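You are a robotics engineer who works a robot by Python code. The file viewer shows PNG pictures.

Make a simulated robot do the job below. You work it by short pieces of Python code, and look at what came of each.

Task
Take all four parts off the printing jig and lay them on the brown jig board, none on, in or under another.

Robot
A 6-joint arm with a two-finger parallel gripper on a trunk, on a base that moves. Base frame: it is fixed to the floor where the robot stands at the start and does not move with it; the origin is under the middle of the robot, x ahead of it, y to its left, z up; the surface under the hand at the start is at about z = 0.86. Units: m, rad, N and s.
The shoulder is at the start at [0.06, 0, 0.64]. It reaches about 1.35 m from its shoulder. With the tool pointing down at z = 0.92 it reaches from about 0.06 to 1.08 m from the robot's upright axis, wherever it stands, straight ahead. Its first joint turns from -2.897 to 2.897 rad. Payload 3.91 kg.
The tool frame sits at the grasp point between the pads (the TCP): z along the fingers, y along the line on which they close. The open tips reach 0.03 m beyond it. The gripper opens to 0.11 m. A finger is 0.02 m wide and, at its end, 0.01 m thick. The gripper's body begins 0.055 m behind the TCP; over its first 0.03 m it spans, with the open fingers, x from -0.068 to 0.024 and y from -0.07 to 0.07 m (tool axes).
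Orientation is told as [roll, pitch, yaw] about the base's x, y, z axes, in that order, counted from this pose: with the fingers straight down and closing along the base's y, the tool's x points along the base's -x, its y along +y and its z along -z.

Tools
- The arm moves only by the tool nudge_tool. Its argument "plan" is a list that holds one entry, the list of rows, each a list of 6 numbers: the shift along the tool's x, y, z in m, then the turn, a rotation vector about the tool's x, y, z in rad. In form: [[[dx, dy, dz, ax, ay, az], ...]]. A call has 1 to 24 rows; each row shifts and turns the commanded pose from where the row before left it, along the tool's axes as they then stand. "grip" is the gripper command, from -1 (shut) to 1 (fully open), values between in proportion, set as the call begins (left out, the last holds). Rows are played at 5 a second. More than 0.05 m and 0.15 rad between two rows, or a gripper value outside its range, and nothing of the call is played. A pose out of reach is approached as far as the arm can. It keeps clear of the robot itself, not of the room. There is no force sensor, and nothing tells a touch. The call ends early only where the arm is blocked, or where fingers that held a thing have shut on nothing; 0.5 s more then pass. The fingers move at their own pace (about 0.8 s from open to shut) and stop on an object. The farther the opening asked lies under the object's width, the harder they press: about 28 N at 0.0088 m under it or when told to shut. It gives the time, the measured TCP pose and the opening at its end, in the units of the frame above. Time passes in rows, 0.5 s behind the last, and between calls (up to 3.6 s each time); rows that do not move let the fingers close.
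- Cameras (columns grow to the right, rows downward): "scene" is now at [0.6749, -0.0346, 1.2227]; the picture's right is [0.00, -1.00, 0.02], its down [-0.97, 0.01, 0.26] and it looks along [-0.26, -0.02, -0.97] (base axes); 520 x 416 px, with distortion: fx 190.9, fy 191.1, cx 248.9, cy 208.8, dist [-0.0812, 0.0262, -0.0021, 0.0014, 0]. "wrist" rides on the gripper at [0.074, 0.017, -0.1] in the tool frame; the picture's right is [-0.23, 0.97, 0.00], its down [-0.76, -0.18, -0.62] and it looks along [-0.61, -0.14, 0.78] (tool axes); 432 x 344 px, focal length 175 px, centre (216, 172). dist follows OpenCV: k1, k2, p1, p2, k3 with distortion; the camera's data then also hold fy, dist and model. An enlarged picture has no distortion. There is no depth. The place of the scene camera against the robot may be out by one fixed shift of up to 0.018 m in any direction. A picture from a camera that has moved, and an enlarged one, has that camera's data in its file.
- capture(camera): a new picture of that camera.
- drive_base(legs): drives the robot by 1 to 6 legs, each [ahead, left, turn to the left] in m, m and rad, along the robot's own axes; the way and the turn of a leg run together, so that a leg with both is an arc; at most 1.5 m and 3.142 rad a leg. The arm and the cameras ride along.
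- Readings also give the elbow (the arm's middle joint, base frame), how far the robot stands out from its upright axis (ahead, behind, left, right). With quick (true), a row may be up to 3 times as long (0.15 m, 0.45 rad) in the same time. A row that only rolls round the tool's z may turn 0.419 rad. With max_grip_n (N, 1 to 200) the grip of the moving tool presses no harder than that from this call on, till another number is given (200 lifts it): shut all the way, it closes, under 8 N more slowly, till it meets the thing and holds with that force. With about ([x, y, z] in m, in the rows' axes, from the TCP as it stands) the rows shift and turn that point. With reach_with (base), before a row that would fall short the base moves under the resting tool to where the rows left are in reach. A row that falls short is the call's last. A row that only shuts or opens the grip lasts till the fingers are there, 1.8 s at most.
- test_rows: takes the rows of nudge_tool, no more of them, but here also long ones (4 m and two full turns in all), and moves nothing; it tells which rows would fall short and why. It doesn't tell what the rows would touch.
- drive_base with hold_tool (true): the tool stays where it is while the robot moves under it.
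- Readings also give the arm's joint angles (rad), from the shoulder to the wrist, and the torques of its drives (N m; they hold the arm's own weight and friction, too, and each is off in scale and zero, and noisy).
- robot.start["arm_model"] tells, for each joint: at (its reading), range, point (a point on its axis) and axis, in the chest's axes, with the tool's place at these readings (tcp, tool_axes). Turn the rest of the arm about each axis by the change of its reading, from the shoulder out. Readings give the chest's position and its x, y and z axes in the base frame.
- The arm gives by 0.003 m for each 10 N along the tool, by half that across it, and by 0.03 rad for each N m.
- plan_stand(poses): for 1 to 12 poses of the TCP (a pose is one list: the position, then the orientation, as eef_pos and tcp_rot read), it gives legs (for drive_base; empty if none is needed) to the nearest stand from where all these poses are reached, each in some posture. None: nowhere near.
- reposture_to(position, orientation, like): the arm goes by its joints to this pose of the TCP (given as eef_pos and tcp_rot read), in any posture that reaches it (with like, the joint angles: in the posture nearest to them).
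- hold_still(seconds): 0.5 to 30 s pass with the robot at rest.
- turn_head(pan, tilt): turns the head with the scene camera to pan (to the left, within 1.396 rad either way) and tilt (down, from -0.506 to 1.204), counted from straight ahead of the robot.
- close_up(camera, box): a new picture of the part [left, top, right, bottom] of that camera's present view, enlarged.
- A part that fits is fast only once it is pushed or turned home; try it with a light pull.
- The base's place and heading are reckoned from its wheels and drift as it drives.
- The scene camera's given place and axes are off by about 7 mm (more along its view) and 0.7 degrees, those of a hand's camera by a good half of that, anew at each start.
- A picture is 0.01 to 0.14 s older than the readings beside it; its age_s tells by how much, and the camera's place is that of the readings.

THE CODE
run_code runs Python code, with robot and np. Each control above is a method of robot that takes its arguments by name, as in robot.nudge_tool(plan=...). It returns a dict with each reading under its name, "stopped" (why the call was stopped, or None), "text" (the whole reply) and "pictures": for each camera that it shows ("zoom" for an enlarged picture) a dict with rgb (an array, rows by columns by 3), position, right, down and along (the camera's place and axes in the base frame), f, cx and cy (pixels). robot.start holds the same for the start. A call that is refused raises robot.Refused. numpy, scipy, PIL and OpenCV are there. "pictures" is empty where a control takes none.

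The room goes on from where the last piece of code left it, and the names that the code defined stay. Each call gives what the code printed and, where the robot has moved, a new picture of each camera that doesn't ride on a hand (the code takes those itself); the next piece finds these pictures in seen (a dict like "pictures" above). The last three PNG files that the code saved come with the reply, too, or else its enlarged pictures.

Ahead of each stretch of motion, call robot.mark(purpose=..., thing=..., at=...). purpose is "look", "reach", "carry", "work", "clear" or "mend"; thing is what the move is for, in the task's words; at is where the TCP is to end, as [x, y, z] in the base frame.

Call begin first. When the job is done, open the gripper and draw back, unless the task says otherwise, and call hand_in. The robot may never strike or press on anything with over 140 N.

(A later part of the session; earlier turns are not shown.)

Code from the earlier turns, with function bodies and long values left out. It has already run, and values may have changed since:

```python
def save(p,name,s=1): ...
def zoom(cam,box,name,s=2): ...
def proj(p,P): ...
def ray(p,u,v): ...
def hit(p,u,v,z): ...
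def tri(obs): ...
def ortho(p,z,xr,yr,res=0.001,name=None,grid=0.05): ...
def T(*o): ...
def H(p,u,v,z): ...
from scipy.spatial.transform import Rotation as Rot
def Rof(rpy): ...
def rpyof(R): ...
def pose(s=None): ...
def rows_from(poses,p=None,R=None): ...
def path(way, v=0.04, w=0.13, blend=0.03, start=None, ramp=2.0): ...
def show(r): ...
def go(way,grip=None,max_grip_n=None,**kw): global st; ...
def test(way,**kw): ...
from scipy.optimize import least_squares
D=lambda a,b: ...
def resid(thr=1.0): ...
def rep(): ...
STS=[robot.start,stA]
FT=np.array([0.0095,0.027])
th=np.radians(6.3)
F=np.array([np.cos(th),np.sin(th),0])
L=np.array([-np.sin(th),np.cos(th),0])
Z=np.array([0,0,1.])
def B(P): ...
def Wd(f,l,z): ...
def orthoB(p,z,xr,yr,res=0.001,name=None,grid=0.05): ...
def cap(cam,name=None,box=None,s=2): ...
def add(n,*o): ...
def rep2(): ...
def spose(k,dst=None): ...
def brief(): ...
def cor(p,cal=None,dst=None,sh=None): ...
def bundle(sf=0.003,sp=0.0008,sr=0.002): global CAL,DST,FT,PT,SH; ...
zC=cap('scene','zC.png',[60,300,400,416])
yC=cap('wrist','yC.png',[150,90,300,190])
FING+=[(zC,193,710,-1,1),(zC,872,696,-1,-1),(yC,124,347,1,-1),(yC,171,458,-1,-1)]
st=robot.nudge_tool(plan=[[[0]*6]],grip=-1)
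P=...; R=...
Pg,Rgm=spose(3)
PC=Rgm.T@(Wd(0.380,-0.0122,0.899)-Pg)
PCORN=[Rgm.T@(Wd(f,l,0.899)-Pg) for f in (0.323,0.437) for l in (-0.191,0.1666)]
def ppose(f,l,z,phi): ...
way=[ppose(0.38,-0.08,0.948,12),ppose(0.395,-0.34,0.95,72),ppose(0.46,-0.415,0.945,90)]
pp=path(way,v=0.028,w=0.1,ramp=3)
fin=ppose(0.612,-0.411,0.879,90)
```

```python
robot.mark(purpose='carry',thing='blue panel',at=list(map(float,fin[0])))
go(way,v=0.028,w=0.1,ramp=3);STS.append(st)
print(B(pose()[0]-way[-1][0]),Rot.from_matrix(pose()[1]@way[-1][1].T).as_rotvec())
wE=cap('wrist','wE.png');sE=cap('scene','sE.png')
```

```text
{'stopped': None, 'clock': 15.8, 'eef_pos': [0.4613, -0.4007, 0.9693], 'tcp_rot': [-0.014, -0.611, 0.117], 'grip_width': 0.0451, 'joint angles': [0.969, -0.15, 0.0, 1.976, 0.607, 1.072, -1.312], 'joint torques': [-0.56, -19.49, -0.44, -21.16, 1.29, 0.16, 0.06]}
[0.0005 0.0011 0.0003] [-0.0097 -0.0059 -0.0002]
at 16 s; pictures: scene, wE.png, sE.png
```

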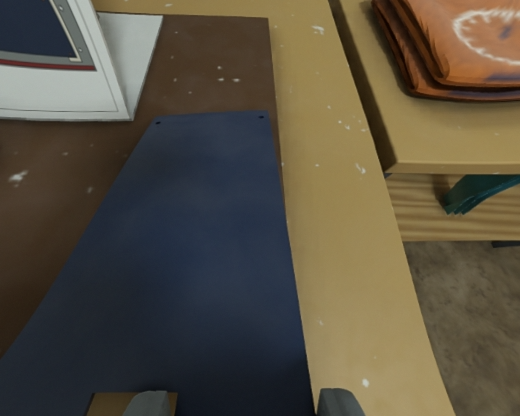

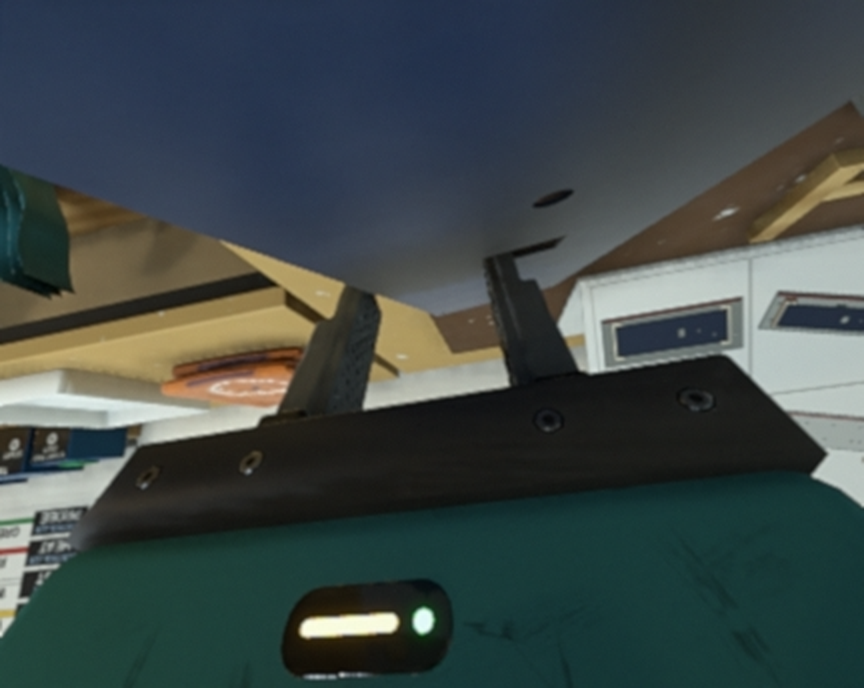

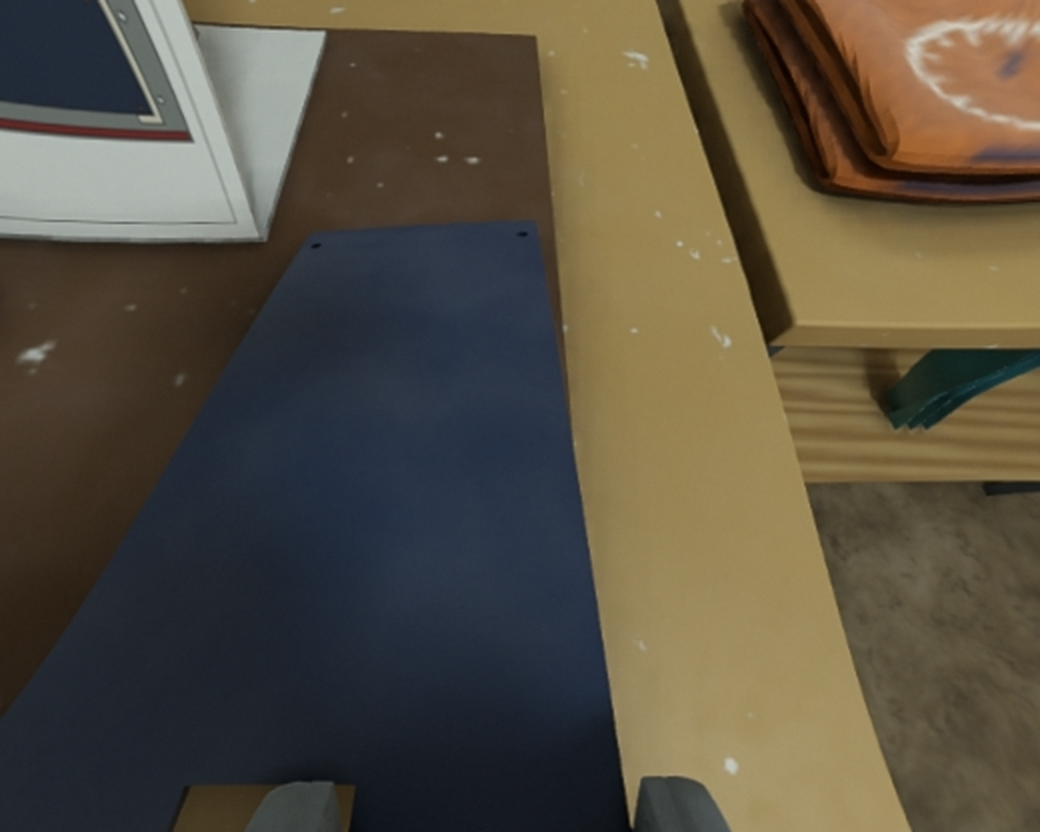

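```python
zE=cap('scene','zE.png',[110,80,300,160])
zE2=cap('scene','zE2.png',[60,320,380,416])
yE=cap('wrist','yE.png',[160,80,300,180])
print({k:v for k,v in sE.items() if k!='rgb'})
```

```text
{'position': array([ 0.5198, -0.3975,  1.0246]), 'right': array([ 0.0934, -0.9951,  0.0321]), 'down': array([-0.9345, -0.0988, -0.3419]), 'along': array([ 0.3434,  0.0019, -0.9392]), 'f': 190.9, 'cx': 248.9, 'cy': 208.8, 'fy': 191.1, 'dist': array([-0.0812,  0.0262, -0.0021,  0.0014,  0.    ]), 'model': 'radial', 'age_s': 0.02, 'cam': 0, 'st': 5}
at 16 s; pictures: zE.png, zE2.png, yE.png
```

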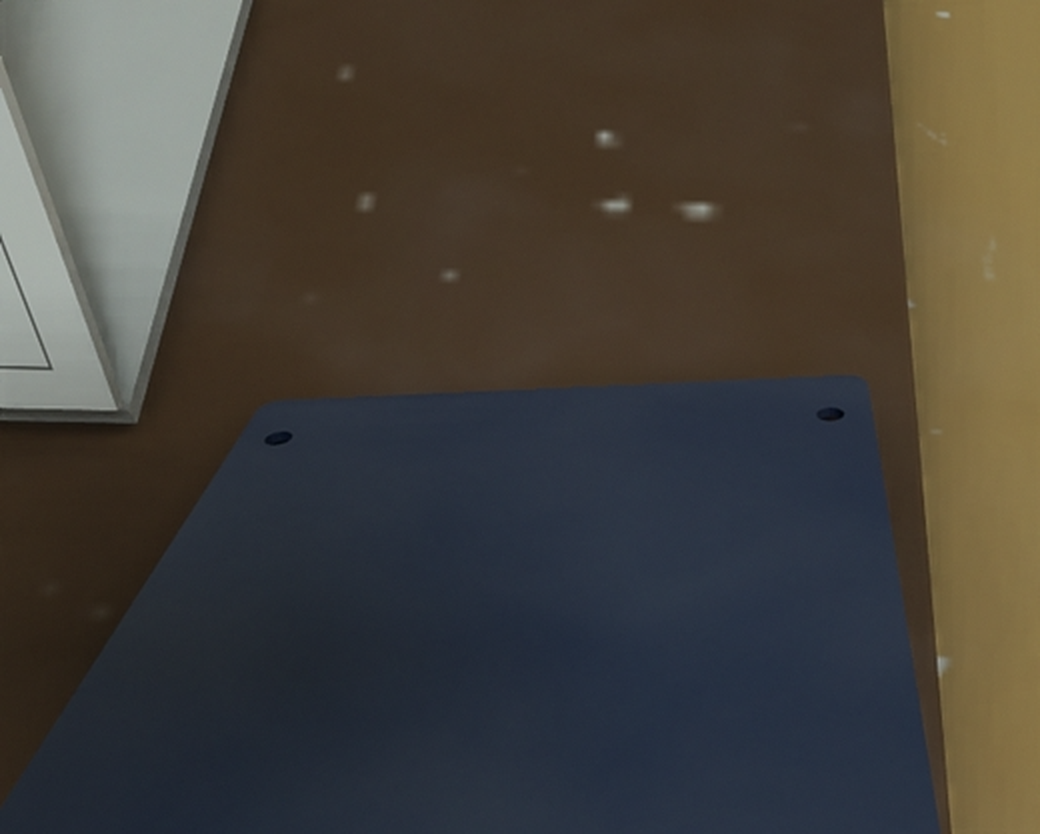

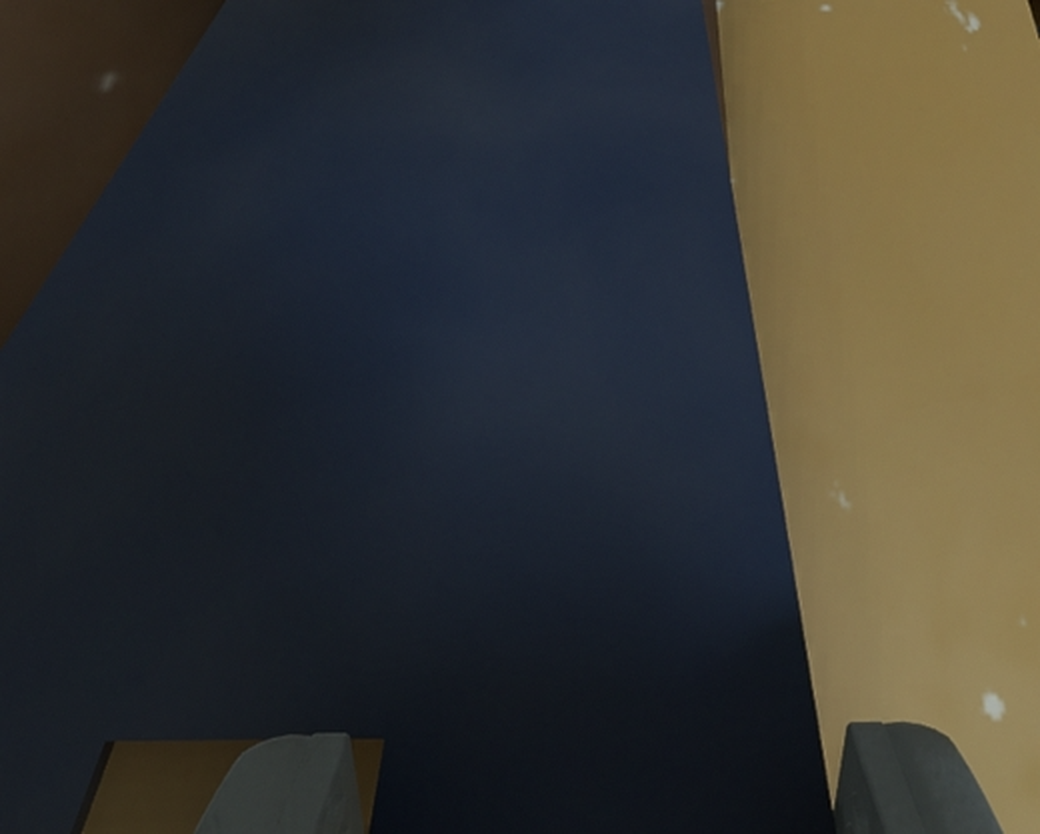

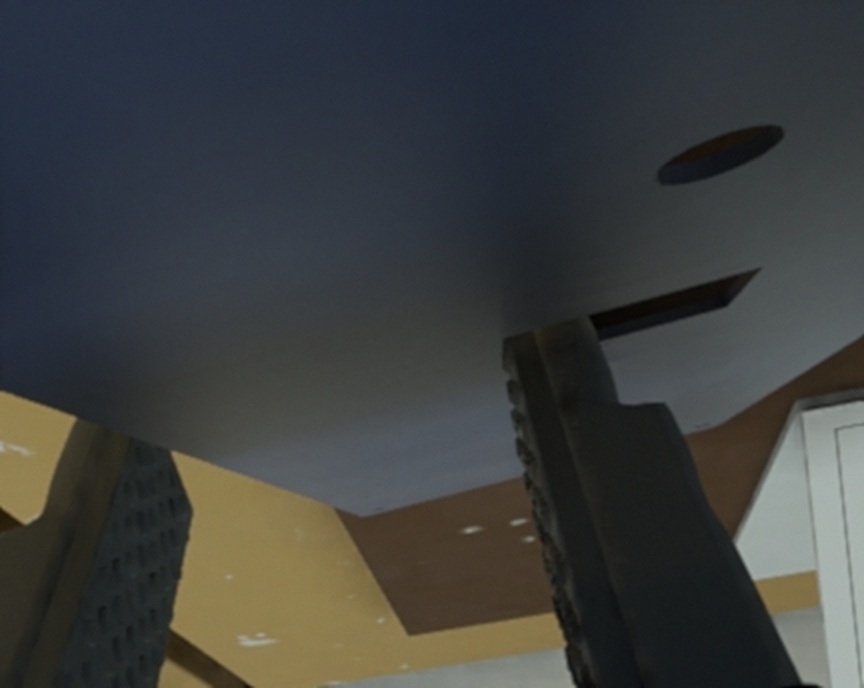

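```python
PM={n:B(PT[n])-np.array([0.380,-0.0122,0.899]) for n in ('win1','win2','win3','win4','shole','bhole','mh1','mh2','mh3','mh4')}
for n in PM:PM[n][2]=0
BM=np.c_[F,L,Z]
def fitpanel(obs,c0,phi0):
    Rb=Rot.from_rotvec(Z*np.radians(phi0)).as_matrix()@BM
    def res(x):
        R=Rb@Rot.from_rotvec(x[3:]).as_matrix()
        return np.concatenate([proj(cor(p),(x[:3]+R@PM[n])[None])[0]-[u/2,v/2] for n,p,u,v in obs])
    s=least_squares(res,np.r_[c0,0,0,0],x_scale=0.01);R=Rb@Rot.from_rotvec(s.x[3:]).as_matrix()
    print('res',s.fun.round(1),'centre',B(s.x[:3]),'rot',np.degrees(s.x[3:]))
    for a in (-0.057,0.057):
        for b in (-0.1788,0.1788): print(B(s.x[:3]+R@[a,b,0]))
    return s.x[:3],R
cE,RE=fitpanel([('mh3',zE,278,438),('mh4',zE,830,414),('win2',zE2,105,741),('win3',zE2,385,739),('win1',yE,762,267),('win2',yE,729,304),('shole',yE,720,155)],Wd(0.46,-0.415,0.94),90)
P,R=pose()
for sy in (1,-1):print('finger corner in panel frame',RE.T@(P+R@np.array([FT[0],sy*0.0225,FT[1]])-cE))
print('wrist cam in panel frame',RE.T@(cor(wE)['position']-cE))
print('sheet foot',B(H(cor(zE),137,423,0.872)),B(H(cor(zE),254,2,0.872)))
print('board',B(H(cor(zE),883,2,0.872)),B(H(cor(zE),948,830,0.872)),B(H(cor(sE),537,36,0.872)),B(H(cor(sE),328,30,0.872)))
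```

```text
res [-0.5  0.3 -0.1 -0.3  1.5  0.5  1.7 -0.1  2.  -0.5  0.3  1.4  0.6  0.1] centre [ 0.4576 -0.4145  0.9316] rot [18.1669  4.1763  0.2591]
[ 0.6284 -0.4726  0.8799]
[ 0.2886 -0.4701  0.9914]
[ 0.6266 -0.3589  0.8719]
[ 0.2868 -0.3564  0.9833]
finger corner in panel frame [-0.0122  0.0338 -0.0048]
finger corner in panel frame [-0.0571  0.0337 -0.0076]
wrist cam in panel frame [-0.0195  0.1701  0.0248]
sheet foot [ 0.6199 -0.3362  0.872 ] [ 0.7465 -0.336   0.872 ]
board [ 0.7564 -0.4826  0.872 ] [ 0.5384 -0.483   0.872 ] [ 0.8184 -0.4826  0.872 ] [ 0.816  -0.3345  0.872 ]
at 16 s; pictures: none, as the robot has not moved
```

```python
P,R=pose();CORN=np.array([FT[0],0,FT[1]]);c=B(P+R@CORN);print(c)
R2=Rot.from_rotvec(-L*np.radians(6)).as_matrix()@R
R3=Rot.from_rotvec(F*0.008).as_matrix()@R2
cp=lambda f,l,z,R:Wd(f,l,z)-R@CORN
l1=c[1]+0.004;f1_=c[0]+0.156
way=[(cp(c[0]+0.015,c[1],c[2]+0.002,R2),R2,0.02),(cp(f1_-0.03,l1,c[2]-0.004,R3),R3,0.035),(cp(f1_,l1,c[2]-0.022,R3),R3,0.025),(cp(f1_,l1,0.882,R3),R3,0.016),(cp(f1_,l1,0.8738,R3),R3,0.006)]
robot.mark(purpose='carry',thing='blue panel',at=list(map(float,way[-1][0])))
go(way,ramp=1.5);STS.append(st)
P,R=pose();print(B(P+R@CORN))
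sF=cap('scene','sF.png');yF=cap('wrist','yF.png',[160,50,320,180])
```

```text
[ 0.4242 -0.4493  0.9387]
{'stopped': None, 'clock': 18.8, 'eef_pos': [0.6128, -0.3804, 0.9042], 'tcp_rot': [0.004, -0.714, 0.106], 'grip_width': 0.045, 'joint angles': [0.757, 0.009, 0.0, 1.963, 0.757, 0.815, -1.302], 'joint torques': [-1.9, -30.33, 0.18, -21.55, 1.04, -0.14, 0.2]}
[ 0.5801 -0.4453  0.8748]
at 19 s; pictures: scene, sF.png, yF.png
```

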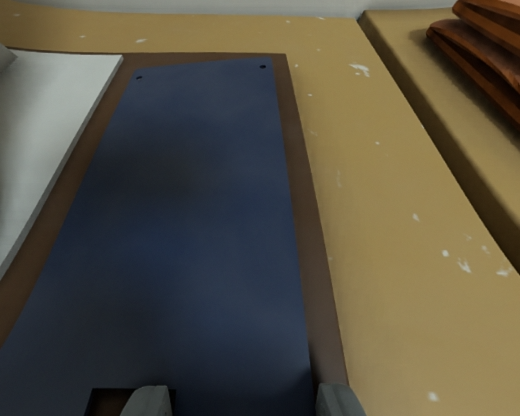

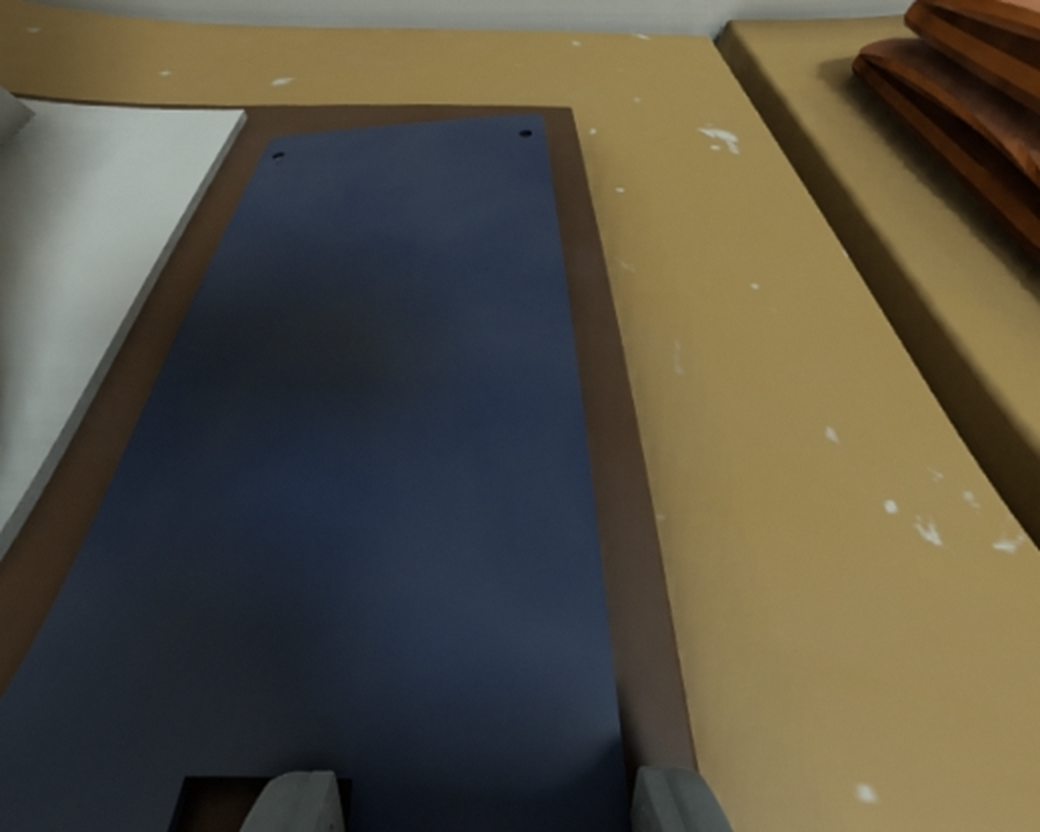

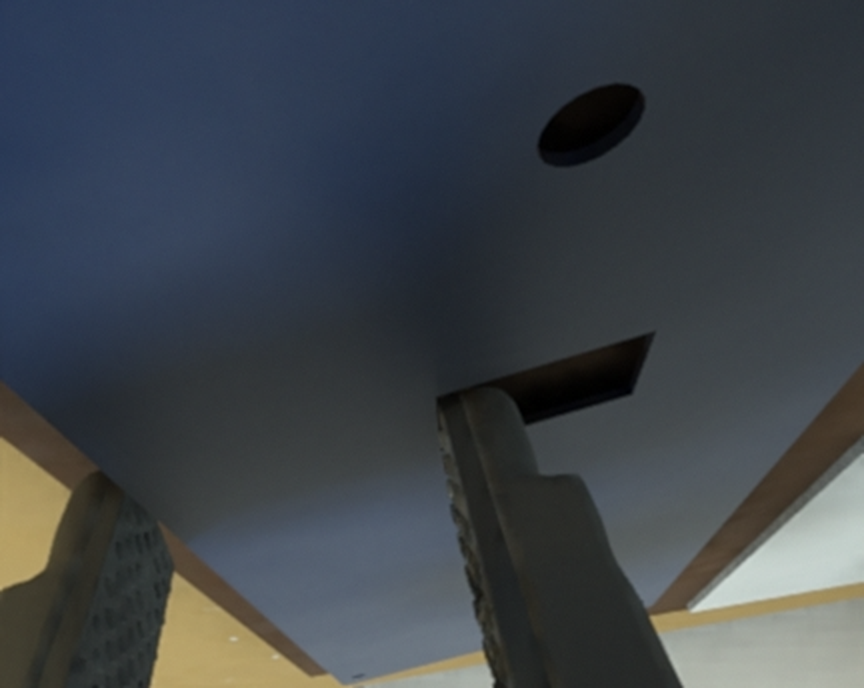

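```python
cF,RF=fitpanel([('mh3',sF,278,156),('mh4',sF,525,133),('win2',sF,184,776),('win3',sF,352,778),('win1',yF,656,331),('win2',yF,634,393),('win4',yF,437,397),('shole',yF,591,125)],Wd(0.61,-0.41,0.88),90)
P,R=pose()
for sy in (1,-1):print('finger corner in panel frame',RF.T@(P+R@np.array([FT[0],sy*0.0225,FT[1]])-cF))
```

```text
res [-0.4  0.  -0.3 -0.2  1.2  0.1  1.7  0.3  1.2 -0.5  0.4  0.6  0.1  0.2
  0.2  0.2] centre [ 0.6146 -0.4101  0.8776] rot [0.2004 4.7267 0.369 ]
[ 0.7938 -0.4658  0.8816]
[ 0.4362 -0.468   0.8829]
[ 0.793  -0.3522  0.8722]
[ 0.4355 -0.3544  0.8735]
finger corner in panel frame [-0.0122  0.0346 -0.0039]
finger corner in panel frame [-0.057   0.0349 -0.0077]
at 19 s; pictures: none, as the robot has not moved
```

```python
gw=lambda w:2*w/0.11-1
Rd=Rof([0,0,th])
P,R=pose()
robot.mark(purpose='clear',thing='blue panel',at=list(map(float,P+0.03*Z)))
rows=[[0.]*6]*2+rows_from(path([(P+0.012*Z,R,0.008),(P+0.04*Z-0.01*F,R,0.02)],ramp=1.0))
st=robot.nudge_tool(plan=[rows],grip=gw(0.062));show(st)
tg=Wd(0.381,-0.183,0.975)
robot.mark(purpose='reach',thing='right orange nest',at=list(map(float,Wd(0.381,-0.183,0.917))))
go([(Wd(0.50,-0.39,0.985),Rot.from_rotvec(-L*0.52).as_matrix()@Rd),(tg,Rd)]);STS.append(st)
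print(B(pose()[0]))
sG=cap('scene','sG.png');wG=cap('wrist','wG.png')
```

```text
{'stopped': None, 'clock': 20.9, 'eef_pos': [0.6023, -0.3806, 0.9458], 'tcp_rot': [0.003, -0.713, 0.104], 'grip_width': 0.062, 'joint angles': [0.77, -0.023, 0.0, 1.918, 0.712, 0.88, -1.241], 'joint torques': [-0.55, -26.05, -0.78, -18.45, 0.62, -0.03, 0.05]}
{'stopped': None, 'clock': 23.7, 'eef_pos': [0.3998, -0.1415, 0.9746], 'tcp_rot': [-0.001, 0.002, 0.112], 'grip_width': 0.062, 'joint angles': [0.393, -0.391, 0.0, 2.091, -0.002, 1.44, -0.504], 'joint torques': [-1.18, -4.59, -0.04, -19.15, 0.1, 0.08, 0.14]}
[ 0.3819 -0.1845  0.9746]
at 24 s; pictures: scene, sG.png, wG.png
```

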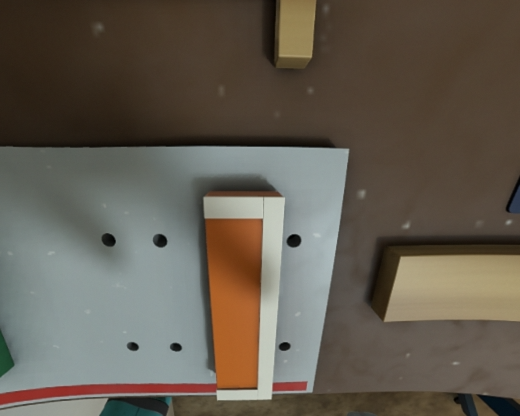

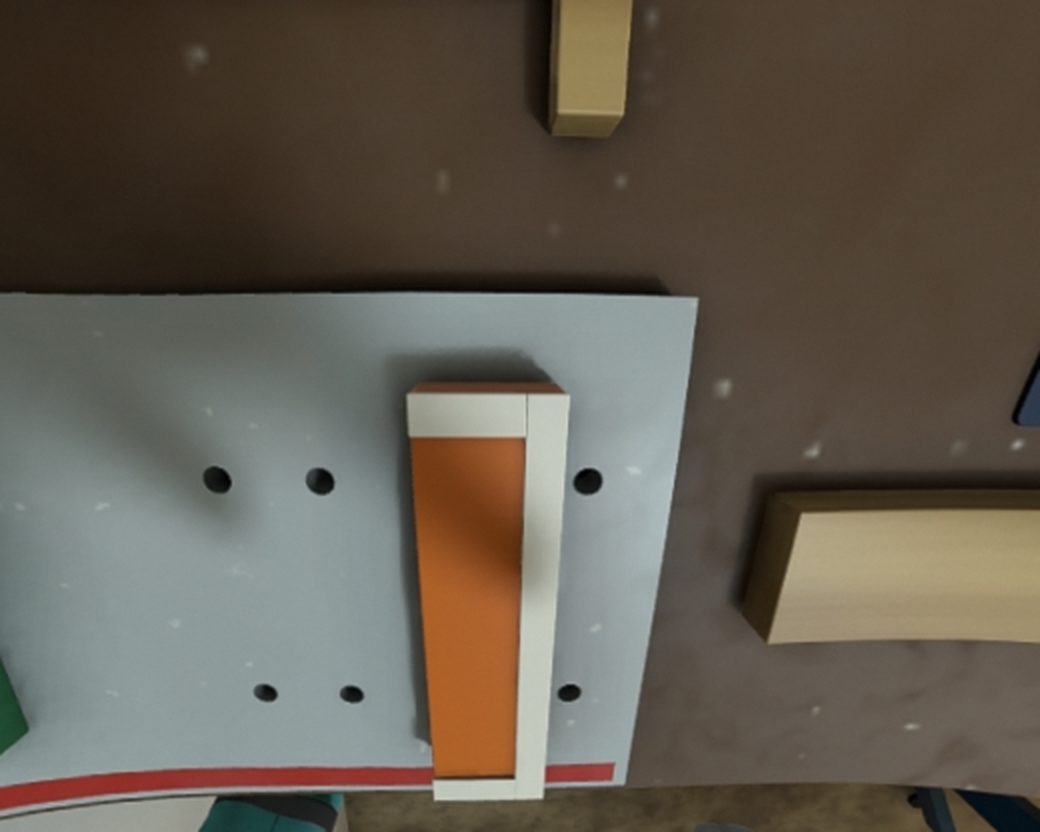

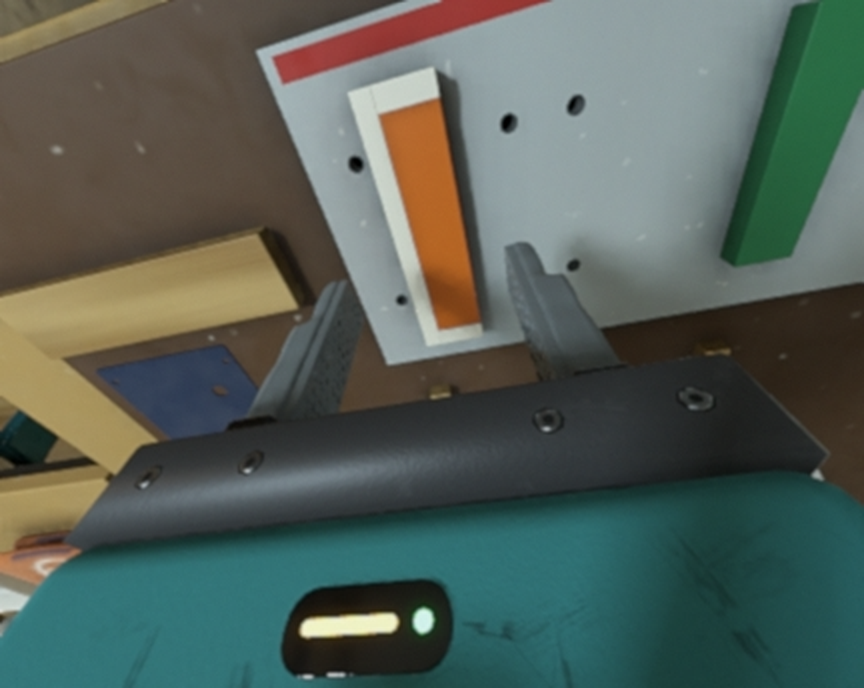

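```python
def TB(*o):
    X,e=tri([(cor(p),u/2,v/2) for p,u,v in o]);return B(X),np.round(e,4)
for a,b in (((406,394),(483,336)),((571,394),(427,346)),((434,799),(434,67)),((543,798),(347,92))):
    print(TB((sG,*a),(wG,*b)),B(H(cor(sG),*a,0.899)),B(H(cor(wG),*b,0.899)))
for a in ((217,479),(320,481),(588,481),(265,692),(351,694),(569,692)):print(B(H(cor(sG),*a,0.884)))
print('green',B(H(cor(wG),735,266,0.8975)),B(H(cor(wG),792,256,0.8975)),B(H(cor(wG),722,256,0.884)),B(H(cor(wG),793,7,0.884)),B(H(cor(sG),28,730,0.884)))
print('panel',B(H(cor(wG),97,369,0.8735)),B(H(cor(wG),224,345,0.8735)),B(H(cor(sG),1015,425,0.8735)))
zG=cap('scene','zG.png',[90,215,180,285])
```

```text
(array([ 0.4477, -0.1661,  0.8986]), array([0.0004, 0.0004])) [ 0.4478 -0.1658  0.899 ] [ 0.4473 -0.1665  0.899 ]
(array([ 0.4479, -0.2018,  0.8981]), array([0.0003, 0.0003])) [ 0.4481 -0.2013  0.899 ] [ 0.4472 -0.2019  0.899 ]
(array([ 0.3139, -0.1667,  0.8979]), array([0.0003, 0.0003])) [ 0.316  -0.1666  0.899 ] [ 0.3139 -0.167   0.899 ]
(array([ 0.3137, -0.2024,  0.8981]), array([0.0005, 0.0005])) [ 0.3155 -0.2017  0.899 ] [ 0.3137 -0.2027  0.899 ]
[ 0.4206 -0.1085  0.884 ]
[ 0.4206 -0.1377  0.884 ]
[ 0.4211 -0.211   0.884 ]
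[ 0.3427 -0.1088  0.884 ]
[ 0.3426 -0.138   0.884 ]
[ 0.3432 -0.2113  0.884 ]
green [ 0.4318 -0.0284  0.8975] [ 0.4322 -0.001   0.8975] [ 0.4325 -0.0266  0.884 ] [ 0.3274 -0.0278  0.884 ] [ 0.3286 -0.029   0.884 ]
panel [ 0.4325 -0.4595  0.8735] [ 0.4333 -0.3503  0.8735] [ 0.4342 -0.3501  0.8735]
at 24 s; pictures: zG.png
```

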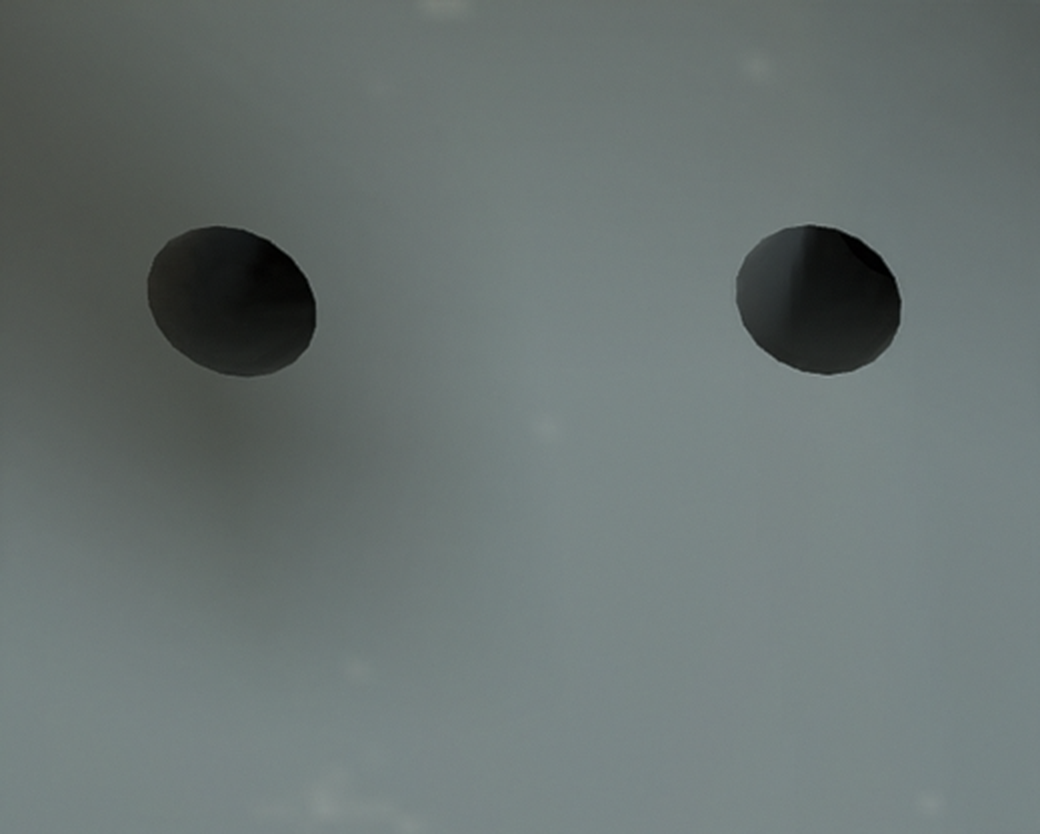

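```python
def pick(f,l,name,wmin,wmax,z=0.9175):
    global st
    g=Wd(f,l,z);robot.mark(purpose='reach',thing=name,at=list(map(float,g)))
    go([(g+0.015*Z,Rd,0.022),(g,Rd,0.01)],ramp=1.0);print(B(pose()[0]))
    st=robot.nudge_tool(plan=[[[0]*6]],grip=-1);show(st)
    assert wmin<st['grip_width']<wmax
    P,R=pose()
    robot.mark(purpose='carry',thing=name,at=list(map(float,P+0.035*Z)))
    go([(P+0.012*Z,R,0.005),(P+0.035*Z,R,0.014)],ramp=1.0);STS.append(st);print(B(pose()[0]))
    return P
Pn=pick(0.381,-0.184,'right orange nest',0.03,0.039)
sH=cap('scene');wH=cap('wrist','wH.png')
```

```text
{'stopped': None, 'clock': 25.6, 'eef_pos': [0.3983, -0.14, 0.917], 'tcp_rot': [0.002, -0.003, 0.111], 'grip_width': 0.062, 'joint angles': [0.396, -0.382, 0.0, 2.19, 0.003, 1.33, -0.508], 'joint torques': [-1.02, -4.36, 0.63, -17.91, -0.08, 0.03, 0.26]}
[ 0.3805 -0.1829  0.917 ]
{'stopped': None, 'clock': 26.4, 'eef_pos': [0.3983, -0.1404, 0.9165], 'tcp_rot': [0.004, -0.003, 0.111], 'grip_width': 0.0356, 'joint angles': [0.398, -0.382, 0.0, 2.192, 0.005, 1.33, -0.51], 'joint torques': [-0.33, -3.7, -0.13, -19.65, 0.01, 0.13, 0.12]}
{'stopped': 'stopped in row 6: the held thing left the tool; the commanded pose is now the measured one', 'clock': 28.1, 'eef_pos': [0.3981, -0.1411, 0.9509], 'tcp_rot': [0.002, -0.001, 0.111], 'grip_width': 0.0, 'joint angles': [0.398, -0.389, 0.0, 2.133, 0.003, 1.396, -0.51], 'joint torques': [-1.66, -4.03, -0.37, -18.89, -0.13, 0.26, 0.2]}
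[ 0.3802 -0.1839  0.9509]
at 28 s; pictures: scene, wH.png
```

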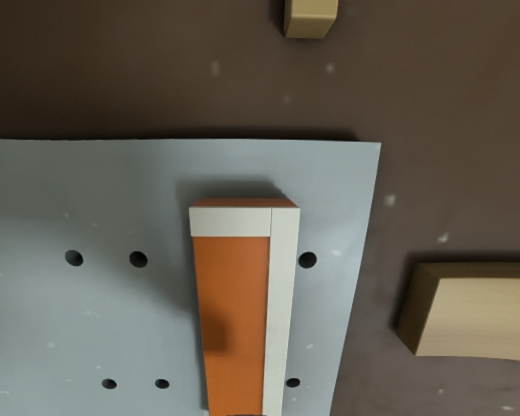

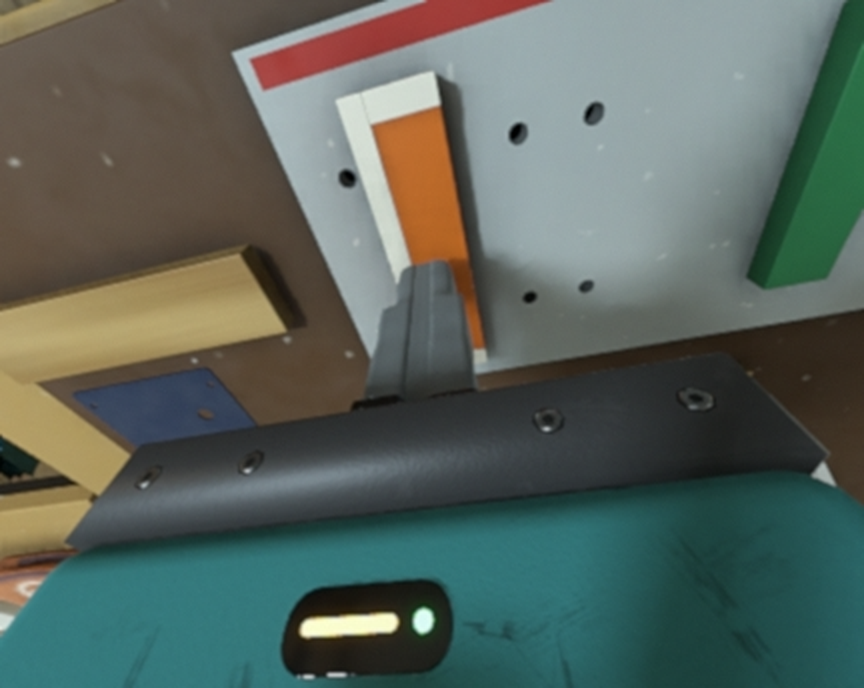

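```python
zH=cap('scene','zH.png',[160,170,330,290])
yH=cap('wrist','yH.png',[150,20,250,100])
print(st['text'])
print(TB((sH,379,415),(wH,487,360)))
print(B(H(cor(wH),433,70,0.8985)),B(H(cor(wH),335,101,0.8985)),B(H(cor(wH),232,53,0.884)),B(H(cor(wG),256,50,0.884)))
print(B(H(cor(sH),762,286,0.884)),B(H(cor(sG),698,297,0.884)))
```

```text
clock: 28.1
eef_pos: [0.3981, -0.1411, 0.9509]
tcp_rot: [0.002, -0.001, 0.111]
grip_width: 0.0
joint angles: [0.398, -0.389, 0.0, 2.133, 0.003, 1.396, -0.51]
joint torques: [-1.66, -4.03, -0.37, -18.89, -0.13, 0.26, 0.2]
elbow: [-0.1102, 0.0711, 1.2061]
joints allow a turn about the tool's z of: [3.491, -2.443]
robot x, y, heading: [-0.0038, 0.0007, -0.001]
stands out: [0.519, 0.305, 0.305, 0.305]
chest position: [0.0619, -0.0013, 0.6403]
chest axes: [[1.0, 0.0, -0.0011], [0.0, 1.0, 0.0001], [0.0011, -0.0001, 1.0]]
head pan, tilt: [-0.026, 0.262]
stopped in row 6: the held thing left the tool; the commanded pose is now the measured one
(array([ 0.447 , -0.1657,  0.8969]), array([0.0004, 0.0004]))
[ 0.3132 -0.1667  0.8985] [ 0.3138 -0.2021  0.8985] [ 0.2922 -0.2361  0.884 ] [ 0.292  -0.2371  0.884 ]
[ 0.4693 -0.2341  0.884 ] [ 0.4699 -0.2352  0.884 ]
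at 28 s; pictures: zH.png, yH.png
```

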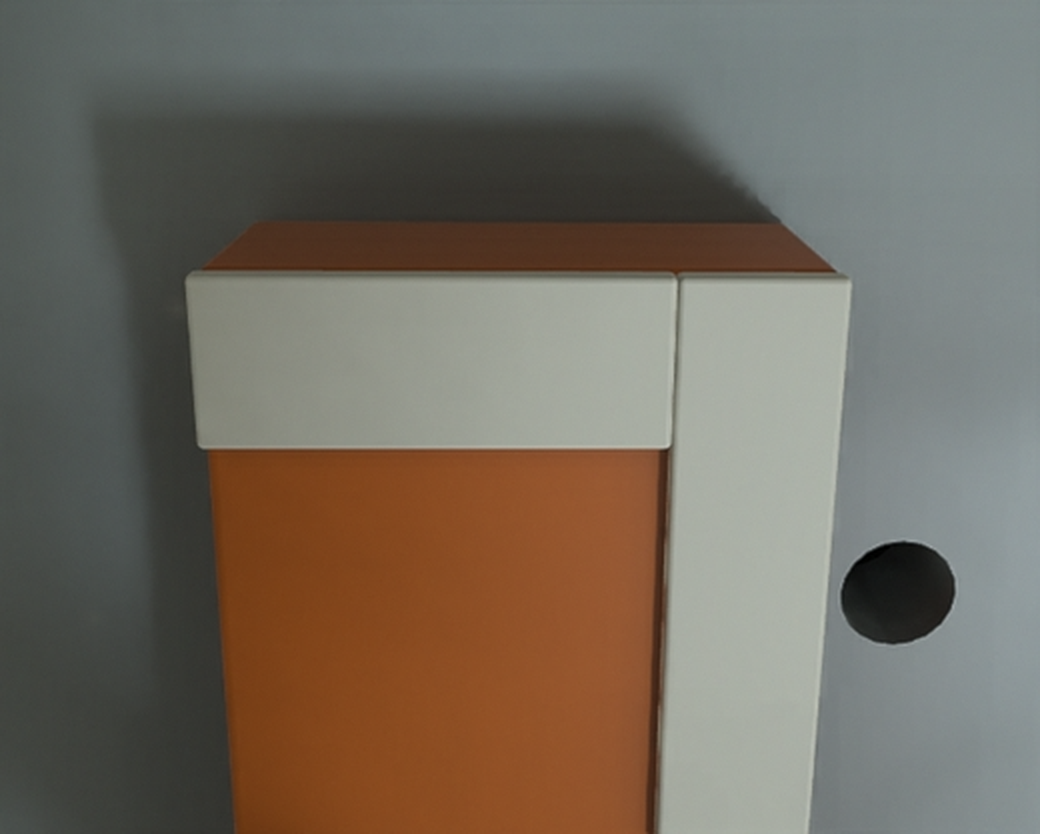

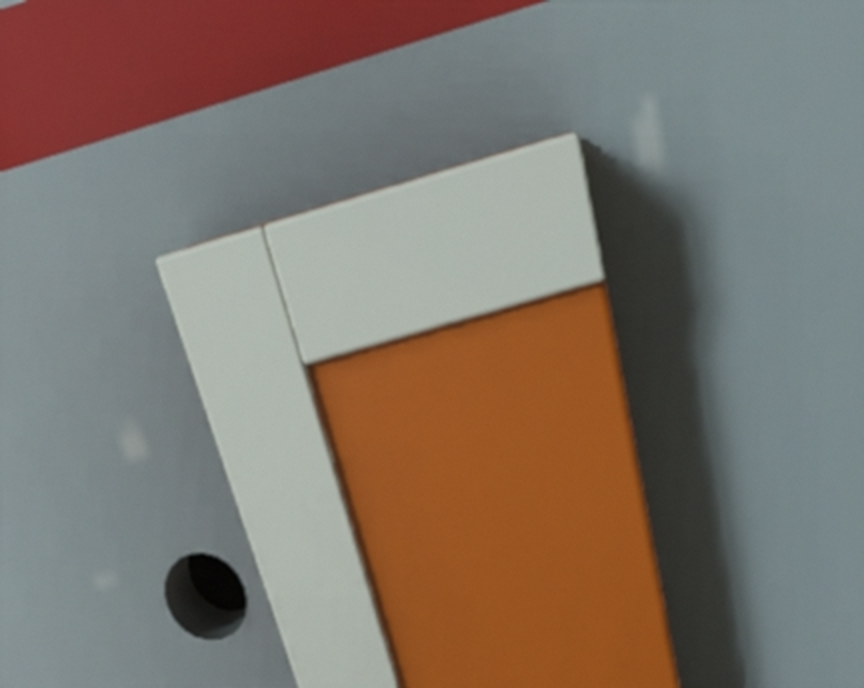

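```python
AM=robot.start['arm_model']
def jac(s):
    q=np.array(s['joint angles'])-AM['at'];pts=np.array(AM['point'],float);ax=np.array(AM['axis'],float);tcp=np.array(AM['tcp'],float)
    for i in range(7):
        if not ax[i].any():continue
        Rr=Rot.from_rotvec(ax[i]/np.linalg.norm(ax[i])*q[i]).as_matrix()
        pts[i+1:]=(pts[i+1:]-pts[i])@Rr.T+pts[i];ax[i+1:]=ax[i+1:]@Rr.T;tcp=Rr@(tcp-pts[i])+pts[i]
    return np.array([np.r_[np.cross(ax[i],tcp-pts[i]),ax[i]] for i in (0,1,3,4,5,6)])
def force(s,ref):
    dt=(np.array(s['joint torques'])-ref['joint torques'])[[0,1,3,4,5,6]];w=1/np.array([1,1.5,1.2,.4,.4,.2])
    return B(np.linalg.lstsq(jac(s)[:,:3]*w[:,None],dt*w,rcond=None)[0]).round(1)
g=Wd(0.381,-0.184,0.9155);robot.mark(purpose='mend',thing='right orange nest',at=list(map(float,g)))
rows=[[0.]*6]*2+rows_from(path([(g+0.012*Z,Rd,0.012),(g,Rd,0.008)],ramp=1.0))
st=robot.nudge_tool(plan=[rows],grip=gw(0.056));show(st);ref=st;print(B(pose()[0]))
st=robot.nudge_tool(plan=[[[0]*6]],grip=-1);show(st);print(B(pose()[0]),force(st,ref))
STS.append(st);yI0=cap('wrist','yI0.png',[140,20,290,170])
st=robot.nudge_tool(plan=[[[0,0,-0.001,0,0,0]]*6]);show(st);print(B(pose()[0]),force(st,ref))
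STS.append(st);yI=cap('wrist','yI.png',[140,20,290,170])
```

```text
{'stopped': None, 'clock': 30.3, 'eef_pos': [0.3991, -0.1413, 0.9166], 'tcp_rot': [0.005, 0.003, 0.112], 'grip_width': 0.0558, 'joint angles': [0.396, -0.379, 0.0, 2.19, 0.002, 1.332, -0.508], 'joint torques': [-1.33, -3.59, -0.85, -18.3, 0.01, 0.25, 0.16]}
[ 0.3812 -0.1842  0.9166]
{'stopped': None, 'clock': 31.1, 'eef_pos': [0.3992, -0.1415, 0.9165], 'tcp_rot': [0.005, 0.003, 0.112], 'grip_width': 0.0354, 'joint angles': [0.396, -0.379, 0.0, 2.19, 0.002, 1.332, -0.51], 'joint torques': [-1.28, -3.6, -0.81, -18.19, 0.01, 0.14, 0.22]}
[ 0.3813 -0.1845  0.9165] [ 0.3 -0.2 -0.2]
{'stopped': None, 'clock': 32.7, 'eef_pos': [0.3993, -0.1405, 0.923], 'tcp_rot': [0.005, 0.003, 0.112], 'grip_width': 0.0354, 'joint angles': [0.396, -0.38, 0.0, 2.18, 0.002, 1.344, -0.508], 'joint torques': [-0.86, -5.62, -0.97, -19.3, 0.05, 0.16, 0.25]}
[ 0.3815 -0.1835  0.923 ] [-0.4 -0.1  2.7]
at 33 s; pictures: scene, yI0.png, yI.png
```

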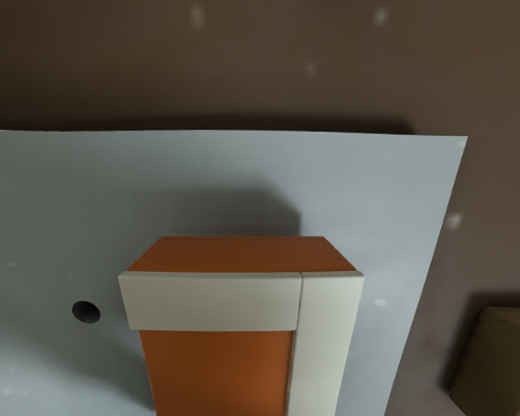

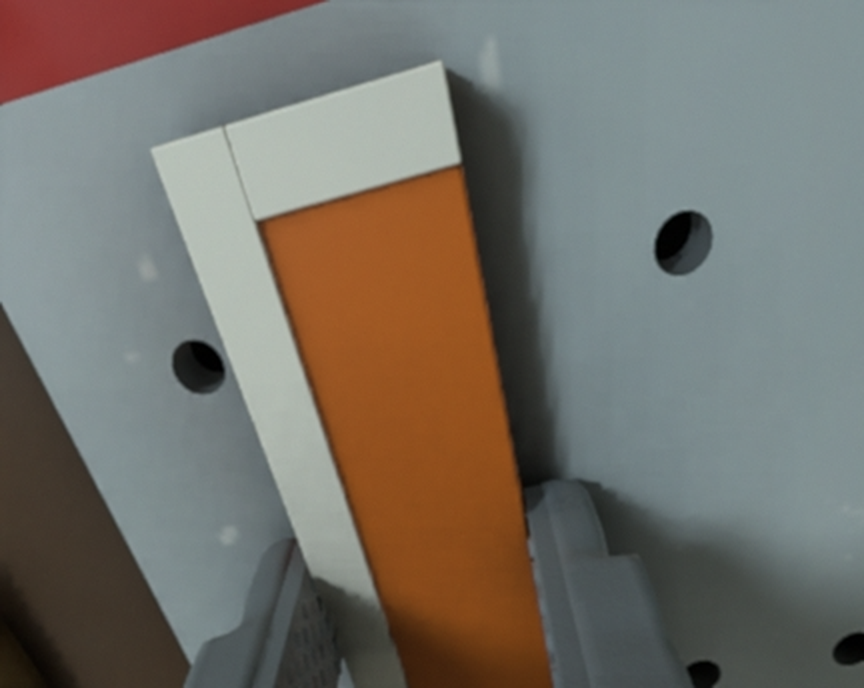

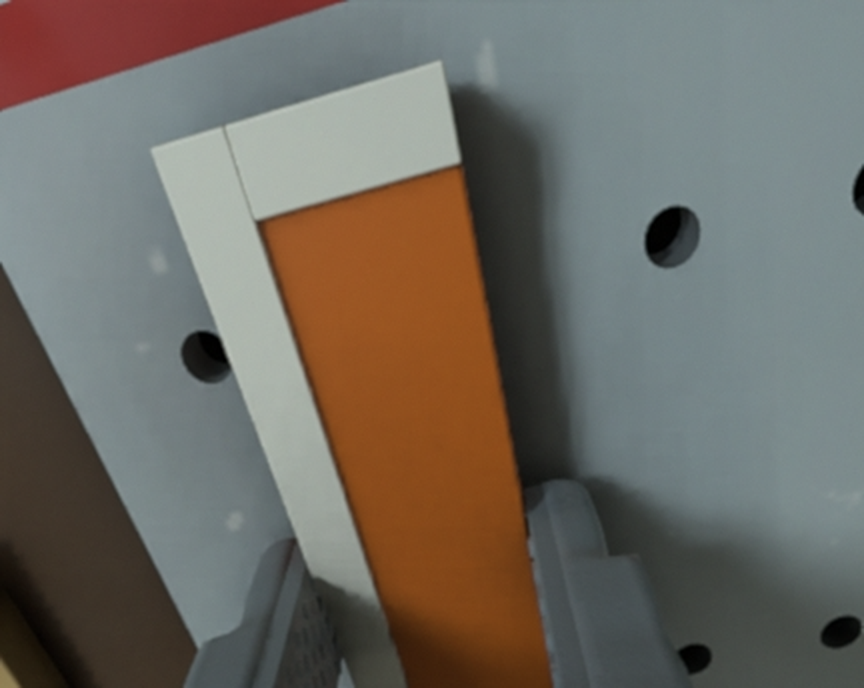

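```python
P,R=pose();e=Wd(0.50,-0.288,0.9145)
robot.mark(purpose='carry',thing='right orange nest',at=list(map(float,e)))
go([(P+0.007*Z,R,0.0012),(P+0.03*Z,R,0.012),(Wd(0.485,-0.275,0.953),R,0.03),(e+0.022*Z,R,0.02),(e+0.008*Z,R,0.01),(e,R,0.003)],ramp=1.2);STS.append(st)
print(B(pose()[0]),force(st,ref))
yJ=cap('wrist','yJ.png',[140,20,290,170])
```

```text
{'stopped': None, 'clock': 36.8, 'eef_pos': [0.5276, -0.2325, 0.9147], 'tcp_rot': [0.005, 0.003, 0.112], 'grip_width': 0.0354, 'joint angles': [0.463, -0.106, 0.0, 1.969, 0.002, 1.281, -0.576], 'joint torques': [-0.83, -20.65, -0.08, -18.74, 0.1, 0.19, 0.17]}
[ 0.4989 -0.289   0.9147] [-6.3  3.7 14. ]
at 37 s; pictures: scene, yJ.png
```

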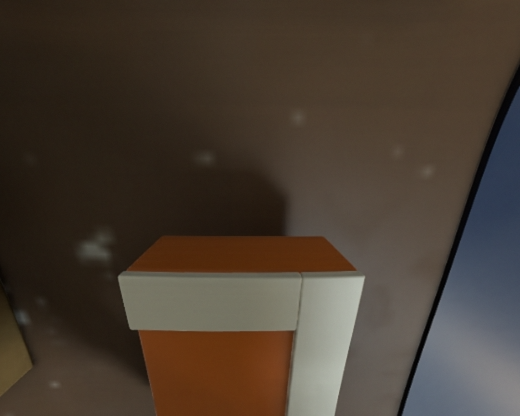

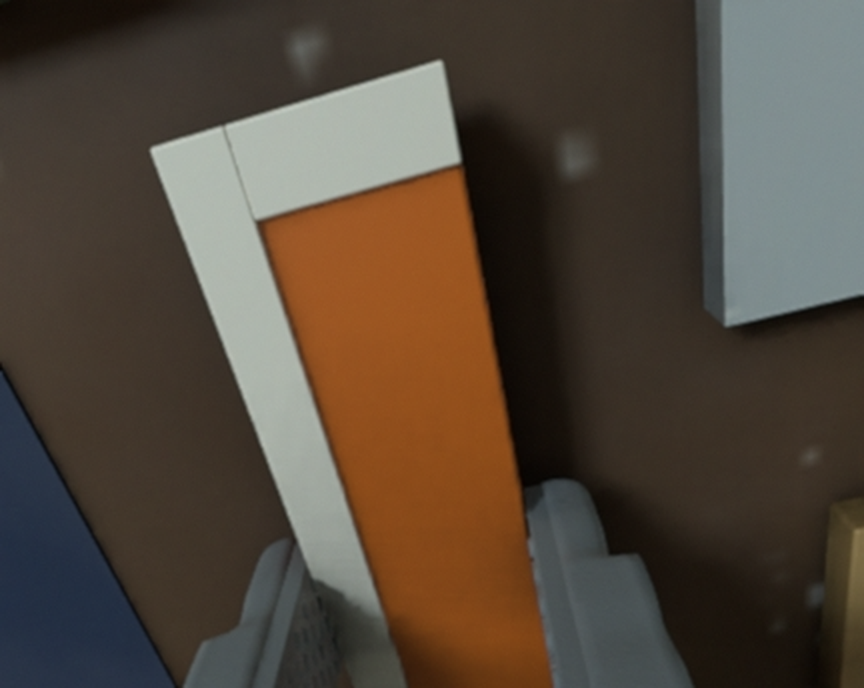

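```python
ref=st
st=robot.nudge_tool(plan=[[[0,0,0.0015,0,0,0]]*2]);show(st);print(B(pose()[0]),force(st,ref));STS.append(st)
```

```text
{'stopped': None, 'clock': 37.4, 'eef_pos': [0.5268, -0.2318, 0.9145], 'tcp_rot': [0.003, 0.003, 0.112], 'grip_width': 0.0354, 'joint angles': [0.463, -0.106, 0.0, 1.97, 0.002, 1.279, -0.574], 'joint torques': [-1.59, -17.81, -0.44, -16.22, -0.04, 0.11, 0.14]}
[ 0.4982 -0.2882  0.9145] [ 0.6  0.1 -5.1]
at 37 s; pictures: scene
```

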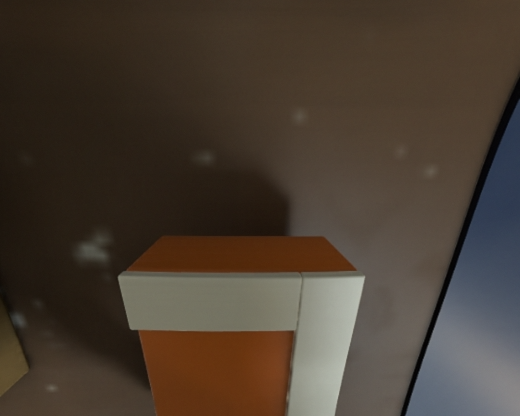

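```python
def release(name,w=0.058,up=0.04):
    global st
    P,R=pose();robot.mark(purpose='clear',thing=name,at=list(map(float,P+up*Z)))
    rows=[[0.]*6]*2+rows_from(path([(P+up*Z,R,0.018)],ramp=1.0))
    st=robot.nudge_tool(plan=[rows],grip=gw(w));show(st);STS.append(st)
release('right orange nest')
sK0=cap('scene','sK0.png')
robot.mark(purpose='reach',thing='green support',at=list(map(float,Wd(0.380,-0.0145,0.9165))))
go([(Wd(0.44,-0.15,0.965),Rd),(Wd(0.380,-0.0145,0.95),Rd)]);STS.append(st)
print(B(pose()[0]))
sK=cap('scene','sK.png');yK=cap('wrist','yK.png',[130,30,310,190])
```

```text
{'stopped': None, 'clock': 39.5, 'eef_pos': [0.5278, -0.231, 0.9514], 'tcp_rot': [0.005, 0.003, 0.112], 'grip_width': 0.0585, 'joint angles': [0.463, -0.119, 0.0, 1.911, 0.002, 1.351, -0.574], 'joint torques': [-1.8, -19.98, -0.62, -18.64, -0.21, 0.18, 0.22]}
{'stopped': None, 'clock': 42.0, 'eef_pos': [0.3788, 0.0259, 0.9501], 'tcp_rot': [-0.008, -0.004, 0.11], 'grip_width': 0.0585, 'joint angles': [-0.087, -0.475, 0.0, 2.19, -0.009, 1.421, -0.021], 'joint torques': [-0.66, 1.33, -0.69, -18.41, -0.08, 0.13, 0.1]}
[ 0.3794 -0.0158  0.9501]
at 42 s; pictures: scene, sK0.png, sK.png, yK.png
```

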